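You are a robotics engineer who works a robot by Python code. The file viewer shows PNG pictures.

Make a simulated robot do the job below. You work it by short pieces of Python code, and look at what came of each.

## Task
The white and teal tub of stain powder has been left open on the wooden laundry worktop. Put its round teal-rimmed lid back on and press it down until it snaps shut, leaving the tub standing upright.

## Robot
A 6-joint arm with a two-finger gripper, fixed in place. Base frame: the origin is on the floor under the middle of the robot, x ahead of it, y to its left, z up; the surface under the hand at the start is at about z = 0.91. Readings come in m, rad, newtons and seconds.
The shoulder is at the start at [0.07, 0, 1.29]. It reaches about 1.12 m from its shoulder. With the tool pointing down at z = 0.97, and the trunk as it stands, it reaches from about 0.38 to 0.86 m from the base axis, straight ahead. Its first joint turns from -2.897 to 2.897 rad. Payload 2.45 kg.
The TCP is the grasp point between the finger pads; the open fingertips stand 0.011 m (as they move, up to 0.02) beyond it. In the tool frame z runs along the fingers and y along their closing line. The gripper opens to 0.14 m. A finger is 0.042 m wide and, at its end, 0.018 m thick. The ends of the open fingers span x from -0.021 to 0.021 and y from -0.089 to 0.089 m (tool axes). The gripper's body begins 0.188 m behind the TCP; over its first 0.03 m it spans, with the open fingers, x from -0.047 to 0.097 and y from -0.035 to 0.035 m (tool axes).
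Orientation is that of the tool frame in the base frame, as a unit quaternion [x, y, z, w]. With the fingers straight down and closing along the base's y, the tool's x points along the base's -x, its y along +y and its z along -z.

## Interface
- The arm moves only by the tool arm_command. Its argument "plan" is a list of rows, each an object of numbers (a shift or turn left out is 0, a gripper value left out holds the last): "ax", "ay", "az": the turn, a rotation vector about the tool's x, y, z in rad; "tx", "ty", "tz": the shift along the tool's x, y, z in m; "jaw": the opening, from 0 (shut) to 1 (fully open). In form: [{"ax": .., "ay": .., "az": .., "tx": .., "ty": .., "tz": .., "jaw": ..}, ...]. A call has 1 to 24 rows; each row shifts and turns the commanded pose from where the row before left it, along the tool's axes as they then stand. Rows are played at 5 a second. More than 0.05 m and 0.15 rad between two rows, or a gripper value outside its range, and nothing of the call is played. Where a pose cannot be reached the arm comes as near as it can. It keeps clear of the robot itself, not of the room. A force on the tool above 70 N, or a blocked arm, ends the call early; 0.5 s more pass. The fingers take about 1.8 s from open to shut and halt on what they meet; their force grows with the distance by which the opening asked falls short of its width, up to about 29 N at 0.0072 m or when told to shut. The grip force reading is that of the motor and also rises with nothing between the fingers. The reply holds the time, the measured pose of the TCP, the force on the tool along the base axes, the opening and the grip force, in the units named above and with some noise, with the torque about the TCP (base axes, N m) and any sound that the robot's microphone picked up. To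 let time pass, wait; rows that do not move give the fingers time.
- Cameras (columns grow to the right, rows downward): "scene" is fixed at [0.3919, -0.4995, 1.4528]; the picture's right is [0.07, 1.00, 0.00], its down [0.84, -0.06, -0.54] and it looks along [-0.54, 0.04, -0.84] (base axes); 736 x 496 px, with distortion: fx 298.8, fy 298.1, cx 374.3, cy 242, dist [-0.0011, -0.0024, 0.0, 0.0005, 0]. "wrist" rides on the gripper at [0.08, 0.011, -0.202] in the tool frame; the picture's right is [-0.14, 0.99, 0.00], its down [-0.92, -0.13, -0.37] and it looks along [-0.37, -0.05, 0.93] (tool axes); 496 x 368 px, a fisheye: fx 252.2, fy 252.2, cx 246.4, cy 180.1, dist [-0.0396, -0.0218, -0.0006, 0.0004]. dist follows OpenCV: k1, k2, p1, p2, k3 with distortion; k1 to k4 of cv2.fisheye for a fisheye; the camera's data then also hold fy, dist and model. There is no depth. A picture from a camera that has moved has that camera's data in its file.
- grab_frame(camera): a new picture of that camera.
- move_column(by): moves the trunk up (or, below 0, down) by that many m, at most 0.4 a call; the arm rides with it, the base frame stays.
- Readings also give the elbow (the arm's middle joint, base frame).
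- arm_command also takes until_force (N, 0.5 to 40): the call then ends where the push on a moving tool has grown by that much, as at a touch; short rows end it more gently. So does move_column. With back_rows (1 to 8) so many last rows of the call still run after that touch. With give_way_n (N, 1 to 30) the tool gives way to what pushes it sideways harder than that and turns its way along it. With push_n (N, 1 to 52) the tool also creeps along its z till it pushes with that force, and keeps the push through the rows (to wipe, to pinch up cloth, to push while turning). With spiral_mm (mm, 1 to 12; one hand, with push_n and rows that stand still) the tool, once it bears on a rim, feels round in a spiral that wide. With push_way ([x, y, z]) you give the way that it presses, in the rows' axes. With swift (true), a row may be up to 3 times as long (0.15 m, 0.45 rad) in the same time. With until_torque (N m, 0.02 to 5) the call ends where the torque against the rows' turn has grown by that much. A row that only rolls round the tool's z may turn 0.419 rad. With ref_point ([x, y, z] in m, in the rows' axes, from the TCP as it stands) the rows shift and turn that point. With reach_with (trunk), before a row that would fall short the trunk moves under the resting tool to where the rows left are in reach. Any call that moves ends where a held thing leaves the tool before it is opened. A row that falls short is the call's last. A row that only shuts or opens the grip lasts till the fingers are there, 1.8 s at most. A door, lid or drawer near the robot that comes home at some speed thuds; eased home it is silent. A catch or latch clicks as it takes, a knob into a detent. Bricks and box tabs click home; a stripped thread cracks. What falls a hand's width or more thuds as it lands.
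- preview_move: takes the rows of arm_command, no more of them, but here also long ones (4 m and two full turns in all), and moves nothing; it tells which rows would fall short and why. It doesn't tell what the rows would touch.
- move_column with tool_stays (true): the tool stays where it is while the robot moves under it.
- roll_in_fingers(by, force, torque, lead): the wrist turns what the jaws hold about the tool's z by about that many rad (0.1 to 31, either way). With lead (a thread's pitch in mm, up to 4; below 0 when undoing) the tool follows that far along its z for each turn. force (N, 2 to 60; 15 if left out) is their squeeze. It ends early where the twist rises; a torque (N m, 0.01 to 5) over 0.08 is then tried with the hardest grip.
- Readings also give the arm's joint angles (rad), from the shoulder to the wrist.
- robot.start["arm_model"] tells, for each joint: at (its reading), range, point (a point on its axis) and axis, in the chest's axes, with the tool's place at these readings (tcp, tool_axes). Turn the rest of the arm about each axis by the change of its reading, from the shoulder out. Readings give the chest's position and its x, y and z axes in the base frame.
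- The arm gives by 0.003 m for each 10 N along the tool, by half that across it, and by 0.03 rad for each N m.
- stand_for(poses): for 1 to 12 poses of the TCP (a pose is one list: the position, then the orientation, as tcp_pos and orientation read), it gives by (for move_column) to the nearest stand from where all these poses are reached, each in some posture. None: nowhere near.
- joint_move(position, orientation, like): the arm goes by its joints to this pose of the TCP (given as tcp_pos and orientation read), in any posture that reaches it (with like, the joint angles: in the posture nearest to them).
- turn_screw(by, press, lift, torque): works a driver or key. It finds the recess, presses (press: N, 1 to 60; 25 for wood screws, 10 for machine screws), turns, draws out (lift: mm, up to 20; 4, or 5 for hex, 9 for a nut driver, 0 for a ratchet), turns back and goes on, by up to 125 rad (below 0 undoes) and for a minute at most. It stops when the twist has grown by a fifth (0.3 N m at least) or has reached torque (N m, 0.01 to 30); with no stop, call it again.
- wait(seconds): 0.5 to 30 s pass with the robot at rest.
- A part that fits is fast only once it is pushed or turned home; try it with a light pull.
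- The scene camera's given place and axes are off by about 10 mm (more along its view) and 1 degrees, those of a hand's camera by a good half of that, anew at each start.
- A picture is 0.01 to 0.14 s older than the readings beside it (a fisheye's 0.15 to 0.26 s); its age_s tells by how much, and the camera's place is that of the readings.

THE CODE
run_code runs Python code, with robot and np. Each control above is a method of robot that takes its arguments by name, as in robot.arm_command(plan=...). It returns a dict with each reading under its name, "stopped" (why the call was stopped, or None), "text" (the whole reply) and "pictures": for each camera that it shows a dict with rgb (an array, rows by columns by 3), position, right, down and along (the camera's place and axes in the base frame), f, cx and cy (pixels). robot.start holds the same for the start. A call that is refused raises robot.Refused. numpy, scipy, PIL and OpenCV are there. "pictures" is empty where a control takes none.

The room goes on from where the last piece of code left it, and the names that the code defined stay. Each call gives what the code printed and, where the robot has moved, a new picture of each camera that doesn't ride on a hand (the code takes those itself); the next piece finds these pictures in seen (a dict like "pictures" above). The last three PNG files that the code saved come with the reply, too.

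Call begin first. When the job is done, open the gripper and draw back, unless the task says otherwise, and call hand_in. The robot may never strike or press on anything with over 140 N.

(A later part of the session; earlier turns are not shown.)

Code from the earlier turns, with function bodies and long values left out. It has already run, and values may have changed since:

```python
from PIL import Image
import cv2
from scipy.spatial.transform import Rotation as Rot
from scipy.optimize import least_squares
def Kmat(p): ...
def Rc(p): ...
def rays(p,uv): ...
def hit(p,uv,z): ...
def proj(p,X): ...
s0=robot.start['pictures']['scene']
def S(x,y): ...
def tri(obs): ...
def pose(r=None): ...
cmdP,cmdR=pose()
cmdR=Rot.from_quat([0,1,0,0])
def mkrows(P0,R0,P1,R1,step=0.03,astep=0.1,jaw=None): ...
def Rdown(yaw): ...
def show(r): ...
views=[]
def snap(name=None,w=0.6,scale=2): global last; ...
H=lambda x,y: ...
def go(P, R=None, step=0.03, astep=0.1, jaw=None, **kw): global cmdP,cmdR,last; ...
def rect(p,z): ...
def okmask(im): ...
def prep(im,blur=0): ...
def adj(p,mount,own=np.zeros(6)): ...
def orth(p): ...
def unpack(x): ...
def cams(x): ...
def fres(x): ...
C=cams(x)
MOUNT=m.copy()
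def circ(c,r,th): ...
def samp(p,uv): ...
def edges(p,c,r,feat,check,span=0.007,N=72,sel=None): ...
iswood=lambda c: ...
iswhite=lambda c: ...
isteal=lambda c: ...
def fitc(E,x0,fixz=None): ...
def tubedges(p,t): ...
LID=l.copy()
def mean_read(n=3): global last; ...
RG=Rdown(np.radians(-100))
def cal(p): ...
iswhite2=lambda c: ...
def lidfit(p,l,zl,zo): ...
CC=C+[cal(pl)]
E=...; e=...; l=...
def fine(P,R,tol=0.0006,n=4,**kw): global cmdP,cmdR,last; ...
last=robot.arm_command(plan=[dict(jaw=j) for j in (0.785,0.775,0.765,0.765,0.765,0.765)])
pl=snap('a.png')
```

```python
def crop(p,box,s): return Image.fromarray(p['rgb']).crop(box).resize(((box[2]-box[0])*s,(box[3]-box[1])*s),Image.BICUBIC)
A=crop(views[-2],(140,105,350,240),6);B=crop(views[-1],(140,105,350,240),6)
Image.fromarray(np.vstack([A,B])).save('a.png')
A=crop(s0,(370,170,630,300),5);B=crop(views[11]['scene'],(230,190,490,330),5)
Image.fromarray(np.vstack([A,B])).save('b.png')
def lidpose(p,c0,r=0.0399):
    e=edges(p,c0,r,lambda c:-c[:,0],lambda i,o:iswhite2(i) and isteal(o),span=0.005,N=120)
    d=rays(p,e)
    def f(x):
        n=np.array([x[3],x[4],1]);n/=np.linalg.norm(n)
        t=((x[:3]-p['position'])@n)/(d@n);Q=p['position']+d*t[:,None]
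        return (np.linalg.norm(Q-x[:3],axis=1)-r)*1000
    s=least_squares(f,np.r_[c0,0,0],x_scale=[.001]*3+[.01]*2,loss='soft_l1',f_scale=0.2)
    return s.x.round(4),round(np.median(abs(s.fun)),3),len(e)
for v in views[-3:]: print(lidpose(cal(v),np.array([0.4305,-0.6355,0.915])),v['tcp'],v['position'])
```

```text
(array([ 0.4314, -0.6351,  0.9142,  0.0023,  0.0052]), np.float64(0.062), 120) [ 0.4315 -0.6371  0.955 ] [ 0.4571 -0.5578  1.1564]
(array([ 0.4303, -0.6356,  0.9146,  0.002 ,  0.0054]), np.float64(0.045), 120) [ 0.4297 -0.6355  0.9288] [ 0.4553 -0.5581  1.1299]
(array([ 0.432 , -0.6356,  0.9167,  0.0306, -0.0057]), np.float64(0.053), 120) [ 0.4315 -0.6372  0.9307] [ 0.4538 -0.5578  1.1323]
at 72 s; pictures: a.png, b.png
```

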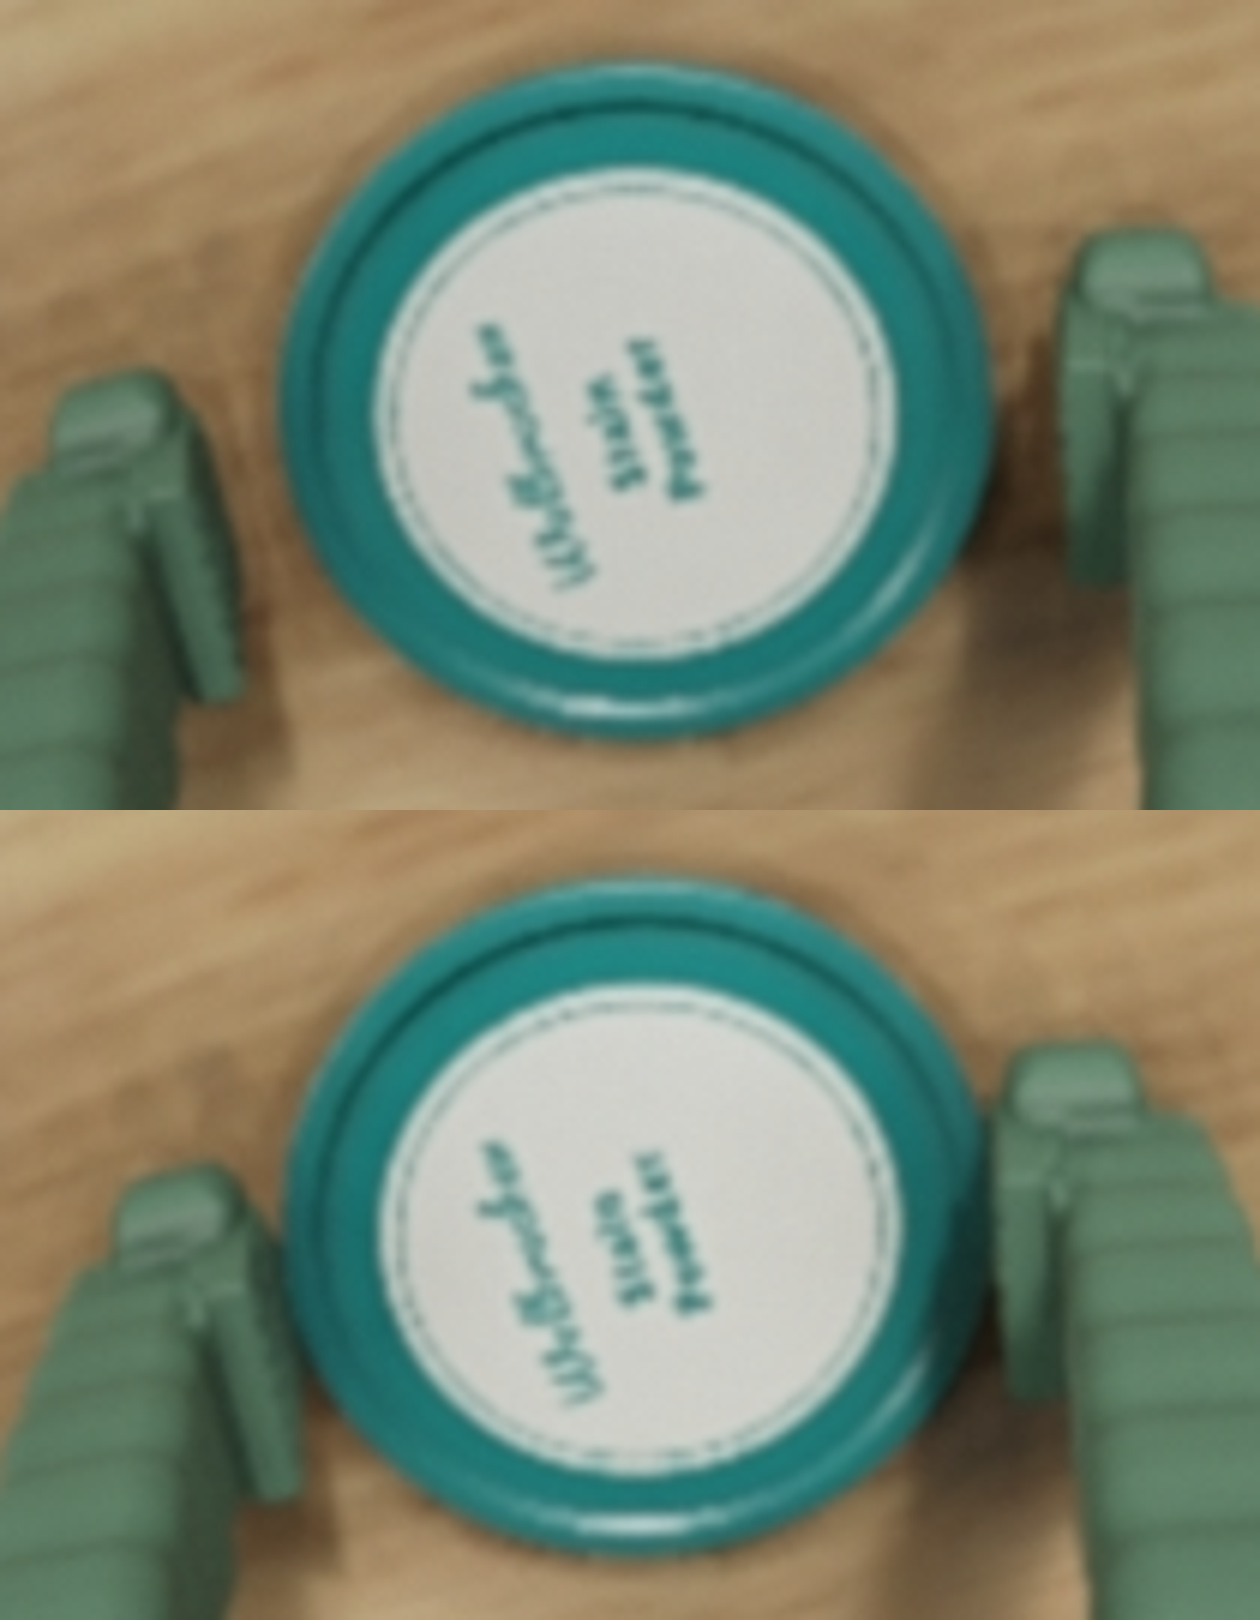

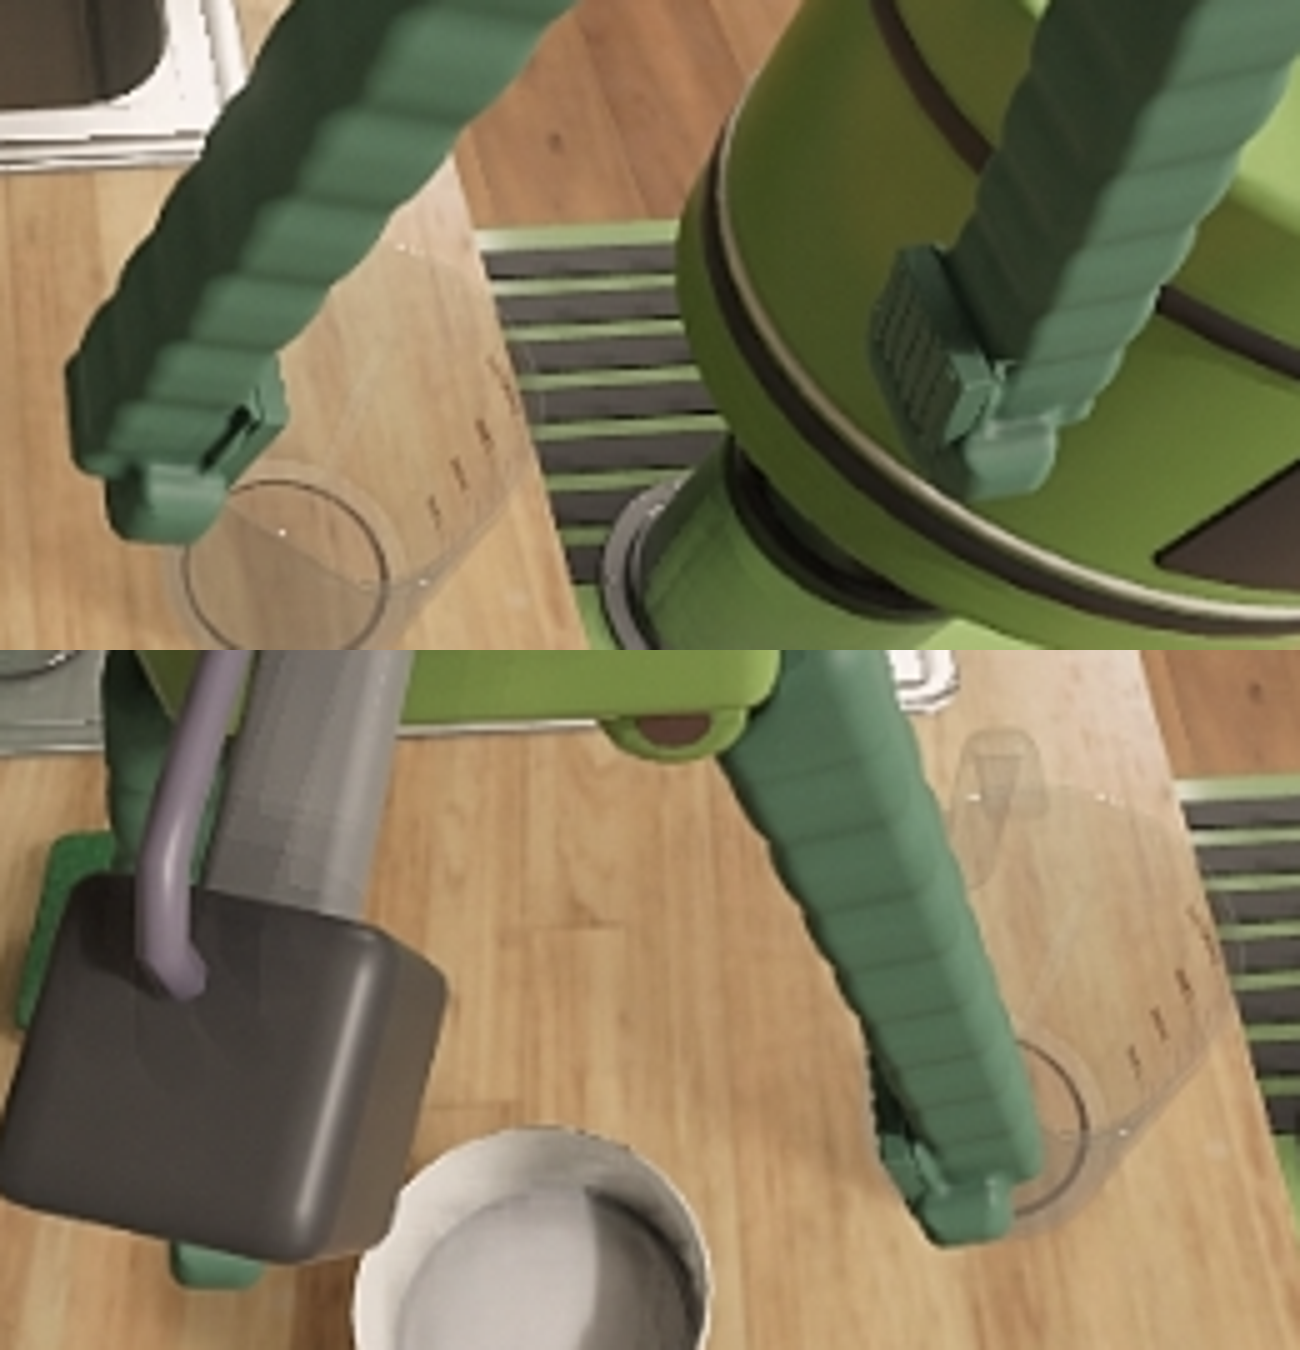

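```python
def log(tag=''):
    P_,R_,F_,M_=mean_read(1)
    print(tag,P_,'tilt',(RG.inv()*R_).as_rotvec().round(4),'F',F_,'M',M_,'w',last['gripper_width'],'gf',last['gripper_force'], last.get('sound',''))
    return P_,R_,F_,M_
last=robot.arm_command(plan=[dict(jaw=0.85)]*4);log('open')
pl=snap('a.png');print(lidpose(cal(pl),np.array([0.4305,-0.6355,0.915])))
for i in range(8):
    last=robot.arm_command(plan=[dict(tz=0.0007)])
    P_,R_,F_,M_=log()
    if F_[2]>2: break
```

```text
open [ 0.4319 -0.6367  0.9305] tilt [-0.02   -0.0011  0.004 ] F [-0.01 -0.03  0.03] M [-0.02 -0.01 -0.02] w 0.1189 gf 0.1 
(array([ 4.361e-01, -6.362e-01,  9.143e-01,  4.000e-04, -2.900e-03]), np.float64(0.062), 61)
 [ 0.4301 -0.6354  0.9237] tilt [ 0.0026 -0.0031  0.004 ] F [-0.28  0.07  1.19] M [-0.03 -0.14 -0.03] w 0.1189 gf 0.1 
 [ 0.4301 -0.6354  0.9236] tilt [ 0.0026 -0.0031  0.004 ] F [-0.15  0.07  2.01] M [ 0.   -0.13 -0.01] w 0.1189 gf 0.3
at 77 s; pictures: scene, a.png
```

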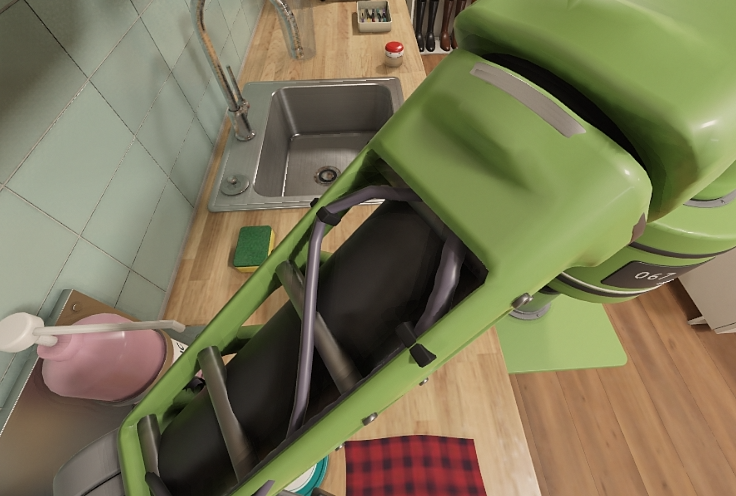

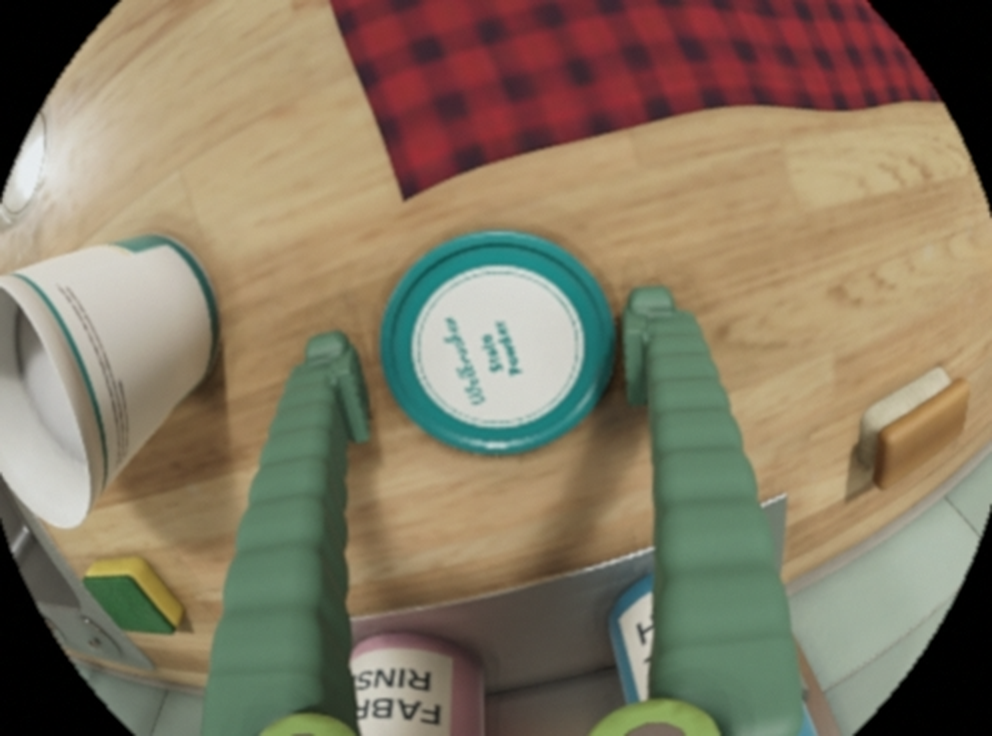

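```python
last=robot.arm_command(plan=[dict(tz=-0.002,jaw=0.89)]*2+[dict()]*2);log('up')
pl=snap();lp=lidpose(cal(pl),np.array([0.435,-0.636,0.915]));lp=lidpose(cal(pl),lp[0][:3]);print(lp)
go([lp[0][0],lp[0][1],0.9265],RG,step=0.002);log('centred')
last=robot.arm_command(plan=[dict(jaw=0.83)]*4);log('0.83')
pl=snap('a.png');lp=lidpose(cal(pl),lp[0][:3]);print(lp)
```

```text
up [ 0.4324 -0.634   0.9275] tilt [0.0036 0.0082 0.0012] F [-0.02  0.02  0.2 ] M [0.03 0.01 0.  ] w 0.1248 gf 0.1 
(array([ 4.355e-01, -6.367e-01,  9.132e-01,  9.000e-04, -3.900e-03]), np.float64(0.063), 120)
centred [ 0.4353 -0.6385  0.9264] tilt [ 0.0028 -0.0002  0.0024] F [-0.15  0.01  0.17] M [0. 0. 0.] w 0.1248 gf 0.0 
0.83 [ 0.4353 -0.6385  0.9264] tilt [ 0.0028 -0.0002  0.0024] F [-0.19  0.08 -0.14] M [-0.05  0.01  0.02] w 0.1158 gf 0.0 
(array([ 4.341e-01, -6.366e-01,  9.138e-01,  1.700e-03,  8.000e-04]), np.float64(0.06), 120)
at 83 s; pictures: scene, a.png
```

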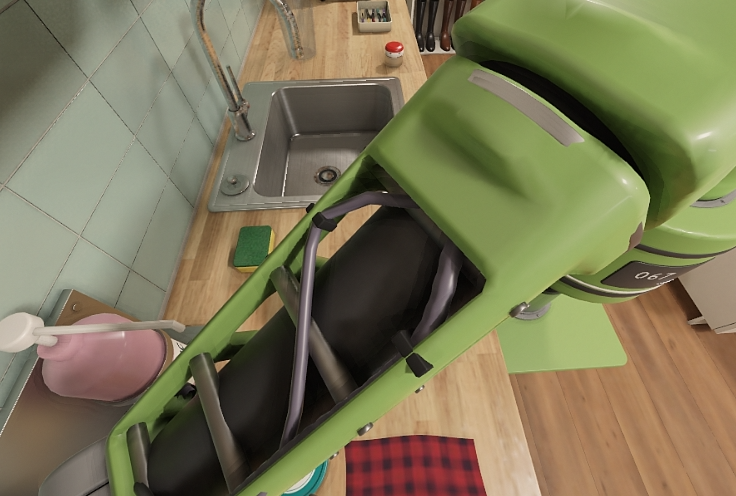

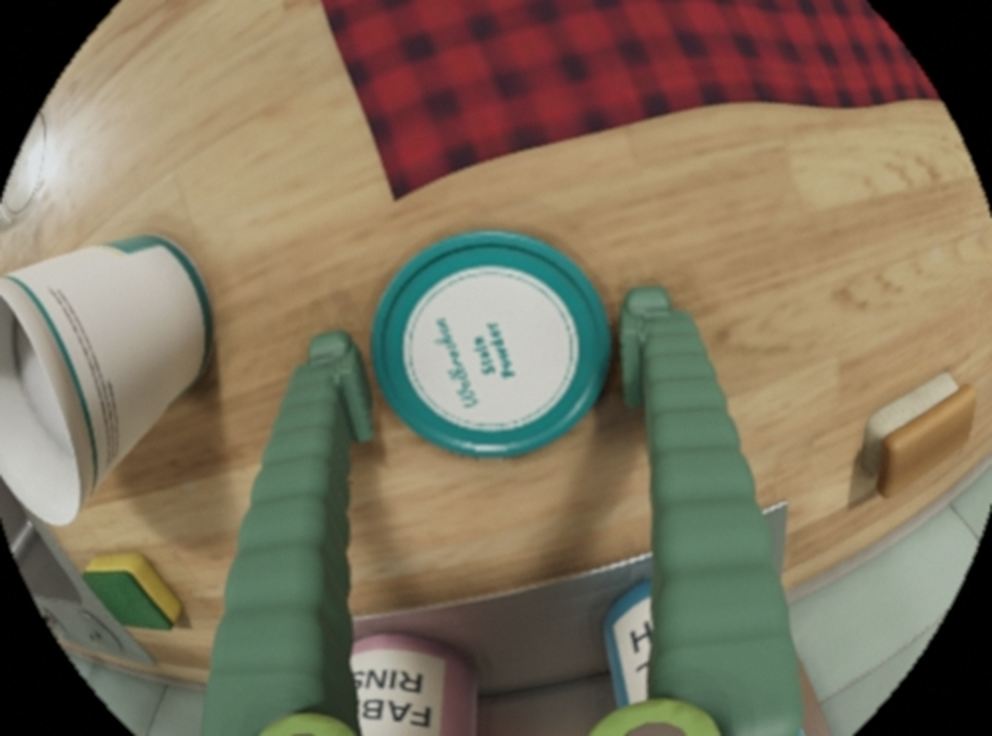

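```python
Ps=[];Rs=[]
for v in views:
    R=Rot.from_quat(v['q']);Ps.append(R.inv().apply(v['position']-v['tcp']));Rs.append(R.inv()*Rot.from_matrix(Rc(orth(v))))
TP=np.median(Ps,0);TR=Rot.concatenate(Rs).mean();print(TP,TR.as_matrix().T.round(4))
FL=Rot.from_quat([0,1,0,0])
def toolcam(p):
    # frame: origin TCP, axes = tool axes turned so z is up (x'=-x_tool,y'=y_tool,z'=-z_tool)
    q=dict(p);q['position']=FL.apply(TP);q['right'],q['down'],q['along']=(FL*TR).as_matrix().T
    return adj(q,MOUNT)
def lidtool(p,c0=(0,0,-0.011)):
    q=toolcam(p);r=lidpose(q,np.array(c0,float));r=lidpose(q,r[0][:3]);return r
np.set_printoptions(suppress=True,precision=4)
for v in views[-6:]: print(lidtool(v,(0,0,0.914-v['tcp'][2])),v['tcp'])
last=robot.arm_command(plan=[dict(tz=0.0008,tx=0.0007)]*2);log('down')
```

```text
[ 0.07979456  0.01134623 -0.20158736] [[-1.375e-01  9.905e-01 -4.000e-04]
 [-9.207e-01 -1.279e-01 -3.687e-01]
 [-3.653e-01 -5.030e-02  9.295e-01]]
(array([-0.0008, -0.0012, -0.0411, -0.    ,  0.0029]), np.float64(0.054), 120) [ 0.4315 -0.6371  0.955 ]
(array([ 0.    ,  0.0008, -0.0141, -0.0021, -0.0035]), np.float64(0.05), 120) [ 0.4297 -0.6355  0.9288]
(array([ 0.0009,  0.0017, -0.0139, -0.0019,  0.041 ]), np.float64(0.053), 120) [ 0.4315 -0.6372  0.9307]
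(array([ 0.0007,  0.0038, -0.0165, -0.0005,  0.0197]), np.float64(0.049), 120) [ 0.4319 -0.6367  0.9305]
(array([ 0.0021,  0.0044, -0.0131, -0.0041, -0.0032]), np.float64(0.059), 120) [ 0.4324 -0.634   0.9275]
(array([-0.0002,  0.0004, -0.0125, -0.    , -0.0019]), np.float64(0.06), 120) [ 0.4353 -0.6385  0.9264]
down [ 0.4348 -0.6364  0.9254] tilt [ 0.0028 -0.0002  0.0024] F [-0.1  -0.23  0.3 ] M [-0.01 -0.03 -0.02] w 0.1158 gf 0.0
at 84 s; pictures: scene
```

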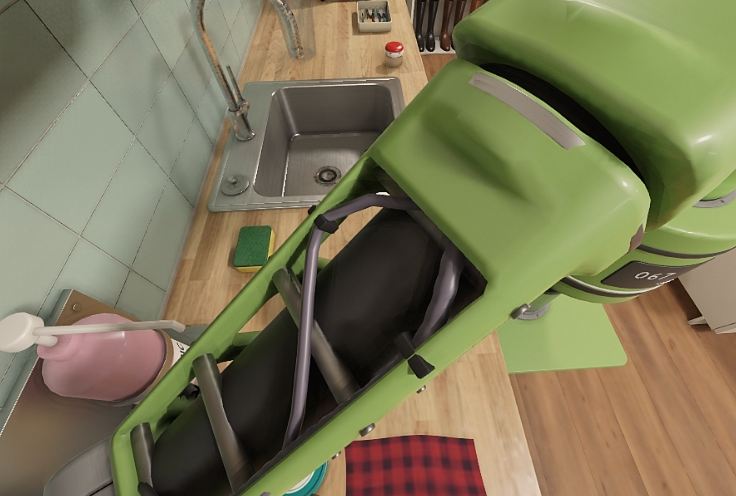

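```python
last=robot.arm_command(plan=[dict(tz=0.0008)]);P_,R_,F_,M_=log('down')
if F_[2]<0.8:
    last=robot.arm_command(plan=[dict(tz=0.0006)]);P_,R_,F_,M_=log('down')
pl=snap();print(lidtool(pl))
last=robot.arm_command(plan=[dict(jaw=0.755)]);print(last['text']);log('closed')
pl=snap('a.png');print(lidtool(pl))
```

```text
down [ 0.4351 -0.6368  0.9237] tilt [ 0.0013 -0.0015  0.0024] F [-0.32  0.68  0.41] M [-0.01 -0.02 -0.01] w 0.1158 gf 0.1 
down [ 0.4351 -0.6368  0.9237] tilt [ 0.0013 -0.0015  0.0024] F [-0.09  0.05  0.76] M [ 0.01 -0.07 -0.02] w 0.1158 gf 0.1 
(array([ 0.0009,  0.0005, -0.0105, -0.0018, -0.0001]), np.float64(0.052), 120)
time_s: 86.7
tcp_pos: [0.4357, -0.6363, 0.9261]
orientation: [0.767, 0.642, -0.001, 0.006]
contact_force: [0.0, -1.0, 4.5]
mean force: [-0.52, -0.01, 2.56]
moment: [-0.04, -0.27, 0.03]
gripper_width: 0.108
gripper_force: 5.6
joint angles: [1.049, 1.127, 0.0, 1.051, 0.0, 0.953, 0.7]
elbow: [0.2667, -0.3416, 1.4329]
joints allow a turn about the tool's z of: [2.269, -3.665]
trunk travel left (down, up): [-0.1, 0.13]
chest position: [0.0393, -0.0005, 1.2889]
chest axes: [[1.0, 0.0, 0.0002], [0.0, 1.0, -0.0002], [-0.0002, 0.0002, 1.0]]
closed [ 0.4346 -0.6369  0.9287] tilt [-0.0092 -0.0077  0.0024] F [-1.46 -0.18  6.15] M [-0.05 -0.33 -0.01] w 0.1072 gf 4.7 
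(array([ 0.0009,  0.0017, -0.0129,  0.0047,  0.0356]), np.float64(0.046), 120)
at 88 s; pictures: scene, a.png
```

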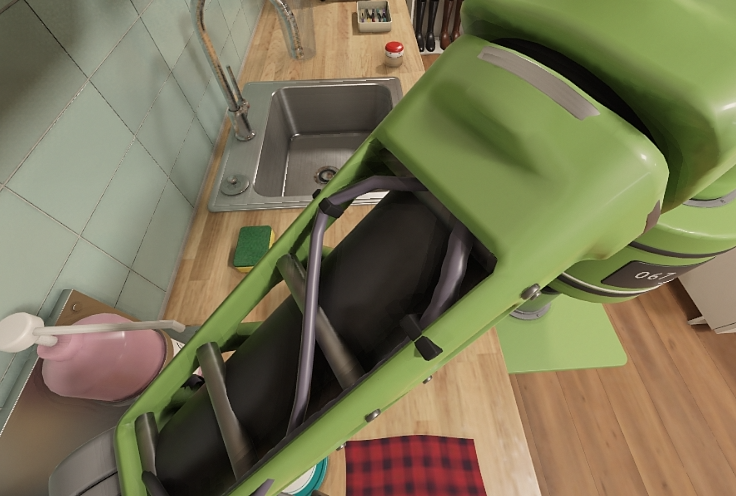

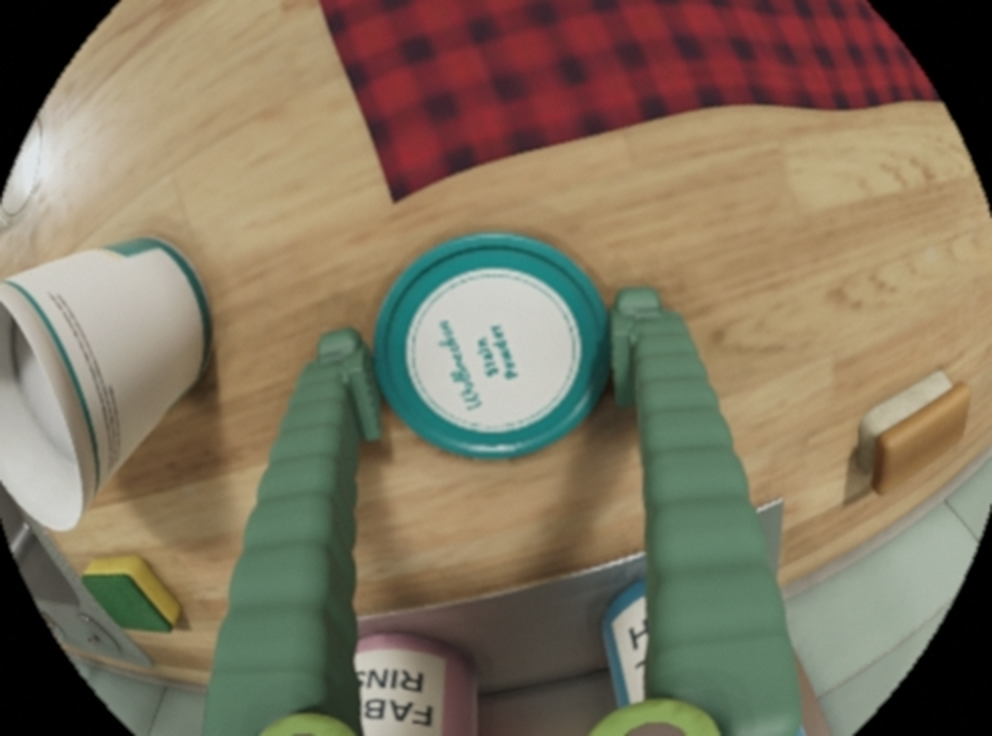

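```python
log('now');pl=snap();print(lidtool(pl))
for i in range(4):
    last=robot.arm_command(plan=[dict(tz=-0.001)]*2);log('up')
    pl=snap('a.png');print(lidtool(pl,(0,0,-0.014)))
```

```text
now [ 0.4354 -0.6361  0.928 ] tilt [-0.0164 -0.0085  0.0024] F [-2.03  0.97  8.64] M [-0.05 -0.46  0.03] w 0.1072 gf 4.2 
(array([ 0.0009,  0.0017, -0.0134,  0.0039,  0.0414]), np.float64(0.055), 120)
up [ 0.4356 -0.6356  0.9296] tilt [-0.0135 -0.0087  0.0053] F [-1.46 -0.13  7.7 ] M [-0.06 -0.42 -0.04] w 0.1072 gf 4.4 
(array([ 0.0009,  0.0017, -0.0134,  0.0046,  0.0426]), np.float64(0.052), 120)
up [ 0.4361 -0.6358  0.9301] tilt [-0.012  -0.0075  0.0024] F [ 0.6  -0.02  5.46] M [-0.02 -0.36  0.02] w 0.1068 gf 3.0 
(array([ 0.001 ,  0.002 , -0.0138,  0.008 ,  0.0513]), np.float64(0.055), 120)
up [ 0.4352 -0.6361  0.9328] tilt [-0.0077 -0.0064  0.0024] F [ 0.76 -0.15  3.27] M [-0.03 -0.21  0.01] w 0.1063 gf 1.6 
(array([ 0.0009,  0.0022, -0.0143,  0.0102,  0.0597]), np.float64(0.059), 120)
up [ 0.4357 -0.6356  0.932 ] tilt [-0.0033 -0.0054  0.004 ] F [-0.36 -0.26  3.07] M [-0.03 -0.13 -0.03] w 0.1062 gf 1.0 
(array([ 0.0011,  0.0025, -0.0147,  0.009 ,  0.0644]), np.float64(0.048), 120)
at 96 s; pictures: scene, a.png
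```

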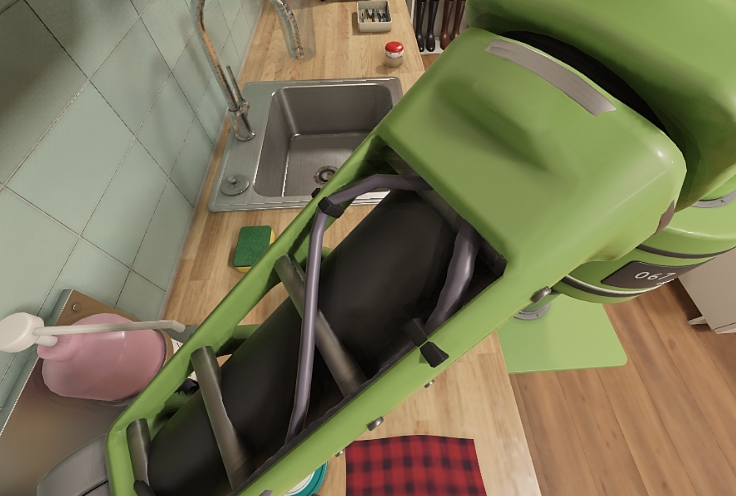

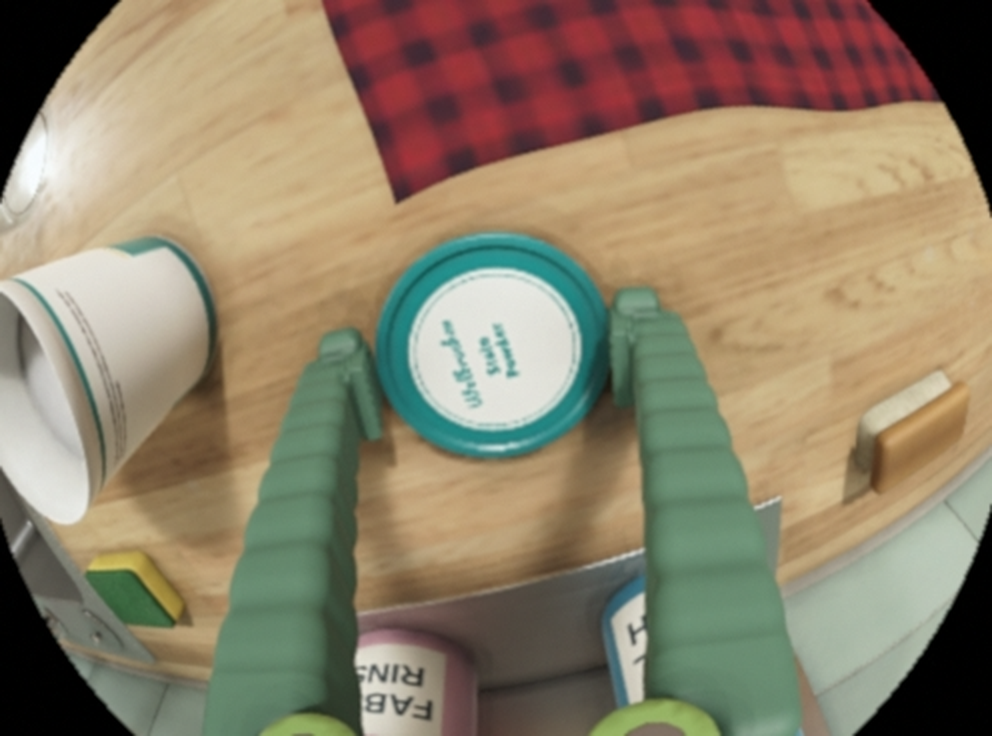

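```python
last=robot.arm_command(plan=[dict(tz=0.002)]*2+[dict(jaw=0.9)]*3+[dict(tz=-0.006)]*5);log('released')
pl=snap('a.png');lp=lidpose(cal(pl),np.array([0.436,-0.636,0.914]));lp=lidpose(cal(pl),lp[0][:3]);print(lp)
go([0.43,-0.50,0.96],RG,step=0.02)
go([0.40,-0.45,1.20],RG,jaw=0.775);
Rv=Rot.from_euler('y',np.radians(-35))*Rdown(0)
print(Rv.as_matrix())
cs=C[12]['position'];print(cs)
Pv=cs+0.17*Rv.as_matrix()[:,0]+np.array([0,0.045,0]);print(Pv, Pv-0.32*Rv.as_matrix()[:,2])
print(robot.preview_move(plan=mkrows(*pose(),Pv,Rv,0.1,0.4))['text'])
```

```text
released [ 0.4355 -0.636   0.9573] tilt [ 0.0021 -0.0087  0.004 ] F [ 0.23  0.13 -0.17] M [0.   0.   0.04] w 0.1263 gf 0.2 
(array([ 0.4463, -0.6388,  0.9152, -0.0023,  0.0003]), np.float64(0.075), 120)
[[-0.8192  0.      0.5736]
 [ 0.      1.      0.    ]
 [-0.5736  0.     -0.8192]]
[ 0.4038 -0.5091  1.4584]
[ 0.2646 -0.4641  1.3609] [ 0.081  -0.4641  1.6231]
every row is in reach
at 104 s; pictures: scene, a.png
```

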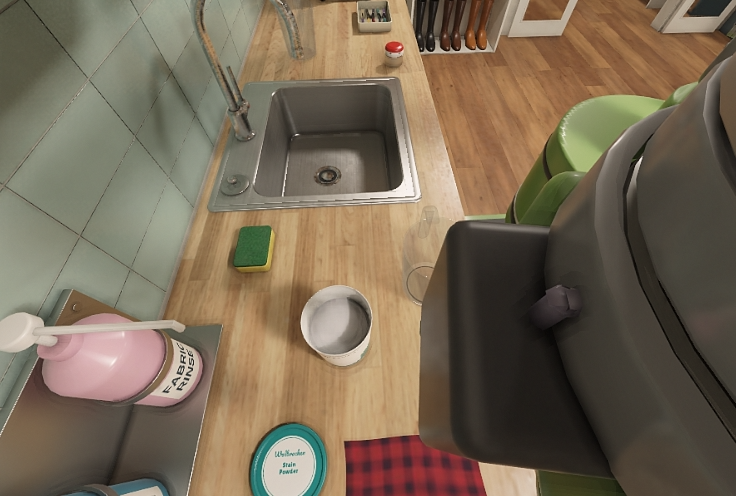

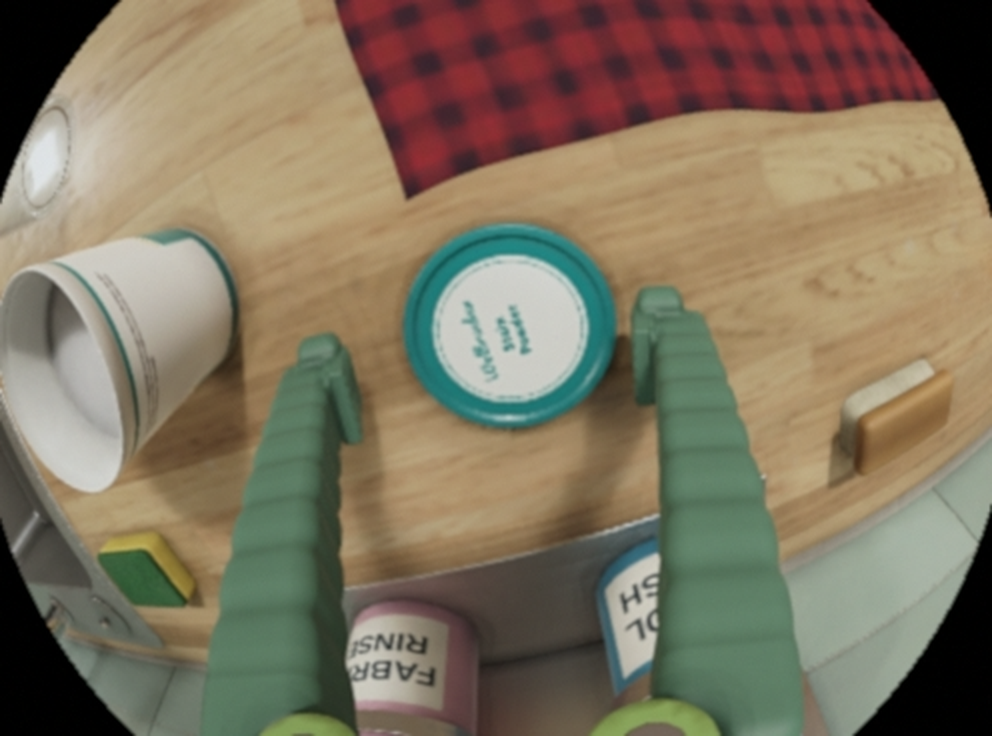

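```python
for beta in (60,50,40):
    Rv=Rot.from_euler('x',np.radians(-beta))*Rdown(-np.pi/2);Mv=Rv.as_matrix()
    Pv=cs+0.15*Mv[:,0]-0.055*Mv[:,1]-0.005*Mv[:,2]
    print(beta,Mv.T.round(2).tolist(),Pv,proj(C[12],cs+0.15*Mv[:,0]),robot.preview_move(plan=mkrows(*pose(),Pv,Rv,0.05,0.15))['text'])
for beta in (45,55):
    Rv=Rot.from_euler('y',np.radians(-beta))*Rdown(0);Mv=Rv.as_matrix()
    Pv=cs+0.15*Mv[:,0]+0.055*Mv[:,1]-0.005*Mv[:,2]
    print(beta,Mv.T.round(2).tolist(),Pv,proj(C[12],cs+0.15*Mv[:,0]),robot.preview_move(plan=mkrows(*pose(),Pv,Rv,0.05,0.15))['text'])
```

```text
60 [[-0.0, 0.5, -0.87], [1.0, 0.0, -0.0], [0.0, -0.87, -0.5]] [ 0.3488 -0.4298  1.331 ] [[573.4428 412.6134]] every row is in reach
50 [[-0.0, 0.64, -0.77], [1.0, 0.0, -0.0], [0.0, -0.77, -0.64]] [ 0.3488 -0.4088  1.3467] [[659.9602 405.6744]] every row is in reach
40 [[-0.0, 0.77, -0.64], [1.0, 0.0, -0.0], [-0.0, -0.64, -0.77]] [ 0.3488 -0.391   1.3659] [[771.6664 395.9216]] every row is in reach
45 [[-0.71, 0.0, -0.71], [0.0, 1.0, 0.0], [0.71, 0.0, -0.71]] [ 0.2942 -0.4541  1.3559] [[360.9506 173.1839]] every row is in reach
55 [[-0.57, 0.0, -0.82], [0.0, 1.0, 0.0], [0.82, 0.0, -0.57]] [ 0.3137 -0.4541  1.3384] [[363.8984 226.3501]] every row is in reach
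at 104 s; pictures: scene
```

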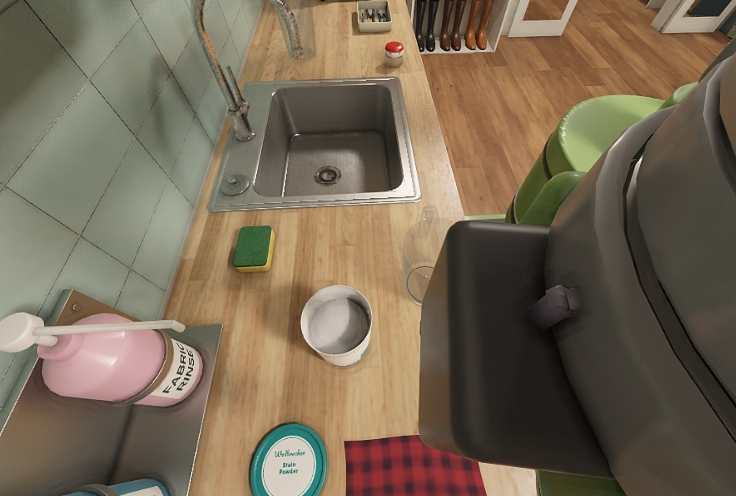

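```python
beta=60
Rv=Rot.from_euler('x',np.radians(-beta))*Rdown(-np.pi/2);Mv=Rv.as_matrix()
Pv=cs+0.14*Mv[:,0]-0.055*Mv[:,1]-0.005*Mv[:,2]
go([0.37,-0.44,1.22],Rot.from_euler('x',np.radians(-30))*Rdown(-np.pi/2))
go(Pv,Rv);pv=snap('b.png');show(last)
def sideview(pv,xoff,y0=0.03,y1=0.09,z0=-0.04,z1=0.03,res=0.00007):
    q=dict(C[12]);q['rgb']=pv['scene']['rgb'];R=Rot.from_quat(pv['q'])
    yy,zz=np.meshgrid(np.arange(y0,y1,res),np.arange(z0,z1,res))
    X=pv['tcp']+R.apply(np.c_[np.full(yy.size,xoff),yy.ravel(),zz.ravel()])
    uv=proj(q,X).astype(np.float32)
    im=cv2.remap(q['rgb'],uv[:,0].reshape(yy.shape),uv[:,1].reshape(yy.shape),cv2.INTER_CUBIC)
    im=np.clip(255*(im/255.)**0.7,0,255).astype(np.uint8)
    for y in np.arange(y0,y1,0.01):
        for z in np.arange(z0,z1,0.01): cv2.circle(im,(int((y-y0)/res),int((z-z0)/res)),2,(255,0,0),-1)
    return im
Image.fromarray(sideview(pv,-0.021)).save('a.png')
```

```text
{'time_s': 108.1, 'tcp_pos': [0.3458, -0.4339, 1.3402], 'orientation': [0.612, 0.613, -0.352, 0.354], 'contact_force': [0.3, -0.2, -1.2], 'moment': [-0.02, 0.0, 0.01], 'gripper_width': 0.1078, 'gripper_force': 0.0, 'stopped': None}
at 108 s; pictures: scene, b.png, a.png
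```

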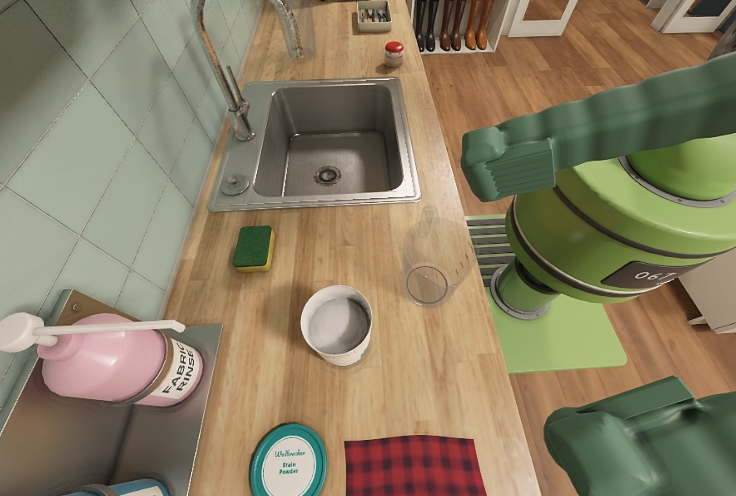

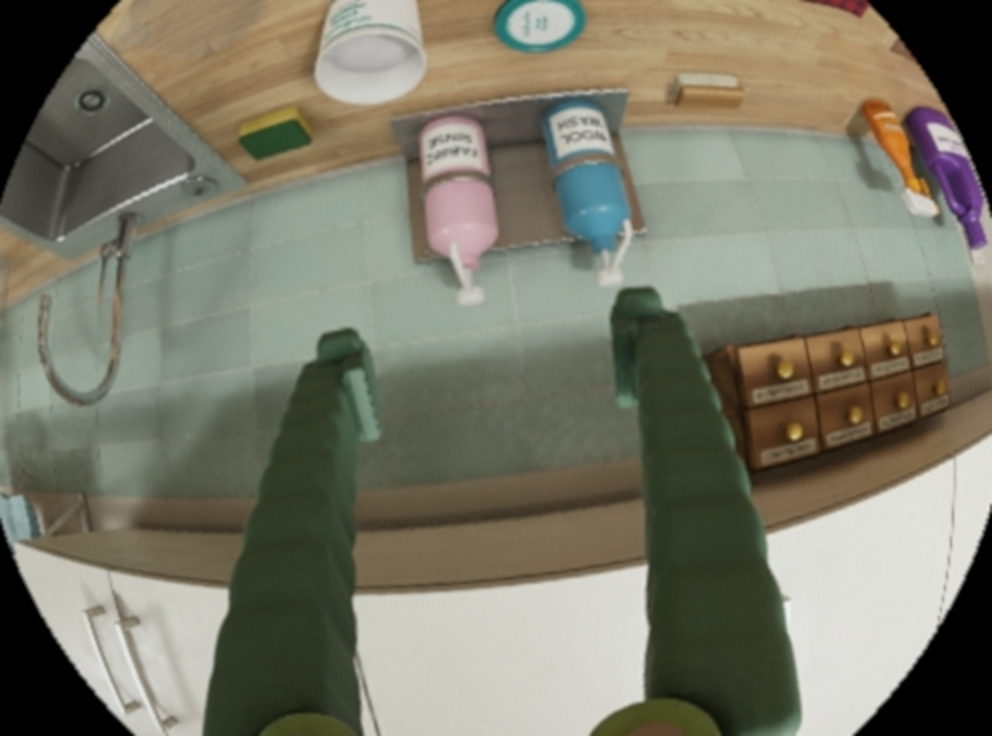

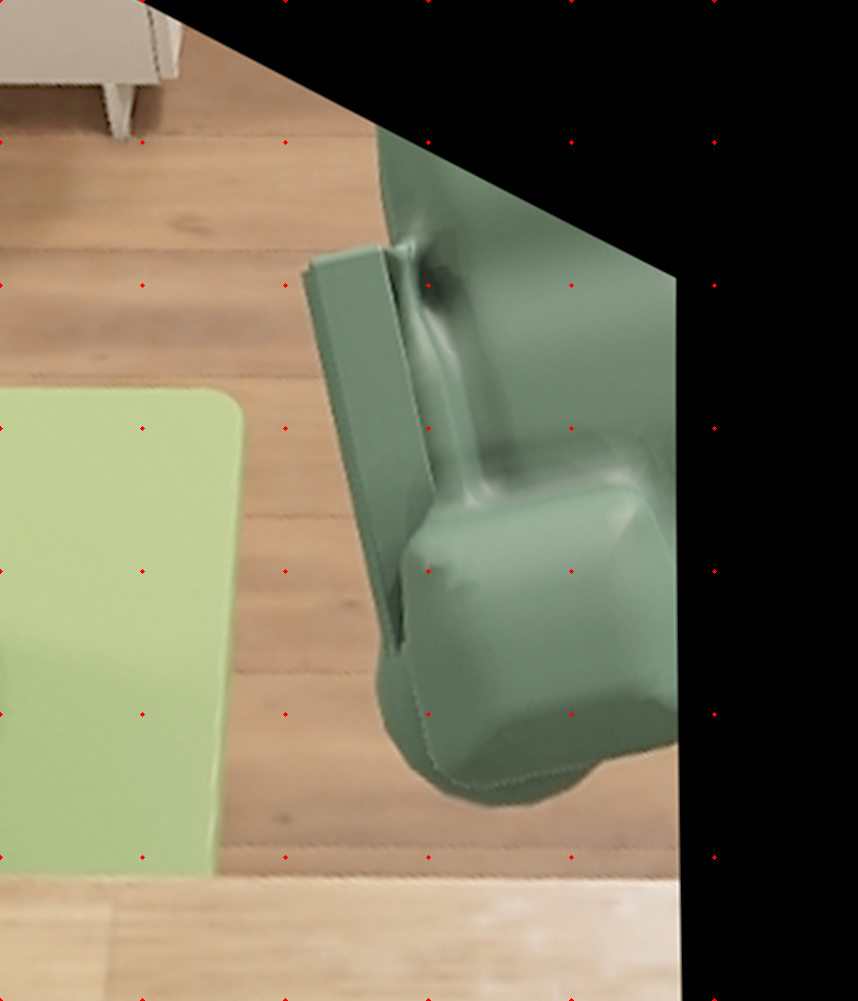

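```python
go([0.37,-0.44,1.20],Rot.from_euler('x',np.radians(-30))*Rdown(-np.pi/2))
RG=Rdown(np.radians(-111))
go([0.42,-0.46,1.05],RG,jaw=0.91)
go([0.44,-0.48,0.96],RG)
go([0.44,-0.60,0.955],RG,step=0.02)
go([0.446,-0.6385,0.945],RG,step=0.005,until_force=6);log('hover')
def centre(zt,n=3,tol=0.0008):
    global last
    for i in range(n):
        p=snap();z=0.9145-p['tcp'][2];r=lidtool(p,(0,0,z))[0];print('lid in tool',r,p['tcp'])
        if np.hypot(r[0],r[1])<tol and abs(r[2]-zt)<0.001: break
        last=robot.arm_command(plan=[dict(tx=-r[0]/3,ty=r[1]/3,tz=(zt-r[2])/3)]*3)
    return r
centre(-0.014)
pl=snap('a.png');log()
```

```text
hover [ 0.4474 -0.637   0.9437] tilt [-0.0028  0.0005 -0.0011] F [-0.17 -0.18  0.49] M [-0.01 -0.01 -0.03] w 0.1267 gf 0.0 
lid in tool [ 0.0029 -0.0012 -0.0294 -0.0015  0.0069] [ 0.4474 -0.637   0.9437]
lid in tool [-0.0013  0.0004 -0.0142 -0.0034  0.0077] [ 0.443  -0.641   0.9287]
lid in tool [-0.0007  0.     -0.014  -0.0042  0.0081] [ 0.4441 -0.6407  0.9286]
 [ 0.444  -0.6406  0.9286] tilt [-0.0028  0.0005 -0.0011] F [-0.09 -0.1  -0.09] M [-0.02  0.    0.  ] w 0.1267 gf 0.0
at 122 s; pictures: scene, a.png
```

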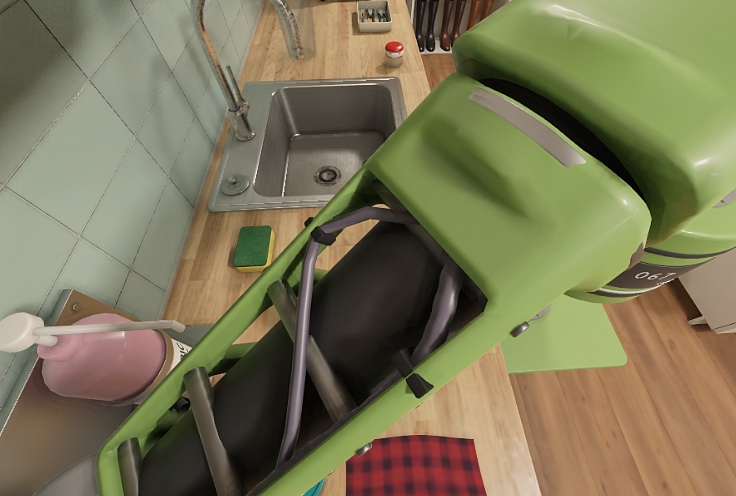

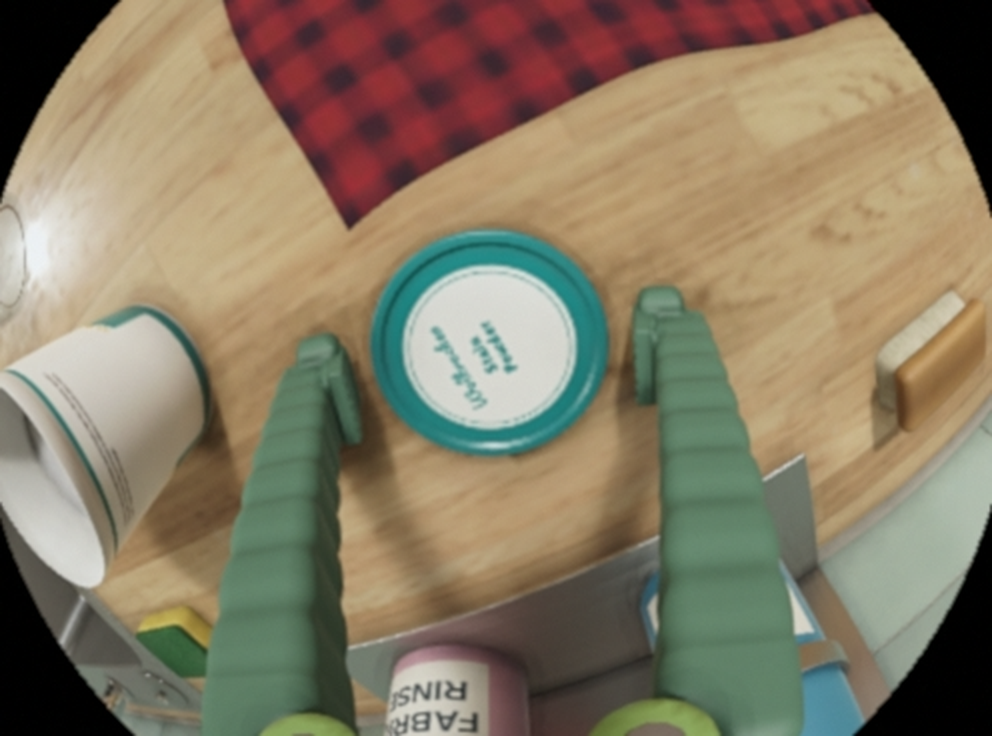

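```python
last=robot.arm_command(plan=[dict(ax=0.004,tx=0.0003,jaw=0.82)]*2+[dict()]*2);log('level')
for i in range(10):
    last=robot.arm_command(plan=[dict(tz=0.001)]);P_,R_,F_,M_=log('down')
    if F_[2]>3: break
pl=snap();print(lidtool(pl))
last=robot.arm_command(plan=[dict(jaw=0.772)]);show(last);log('closed');log('closed')
pl=snap('a.png');print(lidtool(pl))
```

```text
level [ 0.4451 -0.6384  0.9282] tilt [ 0.0039 -0.0022  0.0005] F [-0.22 -0.13 -0.13] M [-0.02 -0.01  0.01] w 0.115 gf 0.1 
down [ 0.4461 -0.6387  0.927 ] tilt [ 0.0039 -0.0022  0.0005] F [ 0.22 -0.14 -0.1 ] M [0.02 0.   0.03] w 0.115 gf 0.1 
down [ 0.4452 -0.6375  0.9266] tilt [ 0.0039 -0.0022  0.0005] F [ 0.12 -0.11 -0.21] M [-0.01  0.03  0.  ] w 0.115 gf 0.1 
down [ 0.4454 -0.6381  0.925 ] tilt [ 0.0039 -0.0022  0.0005] F [ 0.06  0.13 -0.12] M [-0.01 -0.01  0.  ] w 0.115 gf 0.1 
down [ 0.4454 -0.6381  0.9246] tilt [ 0.0011 -0.0016 -0.0011] F [-0.02  0.04  1.52] M [-0.01 -0.09  0.02] w 0.1151 gf 0.2 
down [ 0.4454 -0.6381  0.9246] tilt [ 0.0011 -0.0016 -0.0011] F [-0.18  0.17  2.55] M [-0.03 -0.03  0.  ] w 0.1151 gf 0.1 
down [ 0.4454 -0.6382  0.9245] tilt [-0.     -0.     -0.0011] F [-0.63  4.18  6.96] M [ 0.03 -0.09  0.05] w 0.1151 gf 0.1 
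(array([ 0.0009, -0.0003, -0.01  ,  0.0035,  0.0004]), np.float64(0.058), 120)
{'time_s': 130.9, 'tcp_pos': [0.4451, -0.6398, 0.9309], 'orientation': [0.824, 0.567, -0.002, 0.0], 'contact_force': [-0.7, 0.3, 16.4], 'moment': [0.05, 0.1, 0.02], 'gripper_width': 0.1061, 'gripper_force': 3.8, 'stopped': None}
closed [ 0.4429 -0.6391  0.9271] tilt [ 0.0162 -0.0059 -0.0011] F [-2.88  1.53 14.69] M [0.26 0.64 0.03] w 0.1128 gf 4.8 
closed [ 0.4446 -0.6383  0.9257] tilt [-0.0016 -0.0011 -0.0011] F [-2.63  1.12  8.49] M [ 0.04 -0.04 -0.03] w 0.1077 gf 0.1 
Traceback (most recent call last):
  File "code26", line 8, in <module>
    pl=snap('a.png');print(lidtool(pl))
                           ~~~~~~~^^^^
  File "code19", line 12, in lidtool
    q=toolcam(p);r=lidpose(q,np.array(c0,float));r=lidpose(q,r[0][:3]);return r
                   ~~~~~~~^^^^^^^^^^^^^^^^^^^^^^
  File "code16", line 9, in lidpose
    d=rays(p,e)
  File "code2", line 10, in rays
    n=n.reshape(-1,2); d=np.c_[n,np.ones(len(n))]@Rc(p).T
      ^^^^^^^^^
AttributeError: 'NoneType' object has no attribute 'reshape'
at 133 s; pictures: scene, a.png
```

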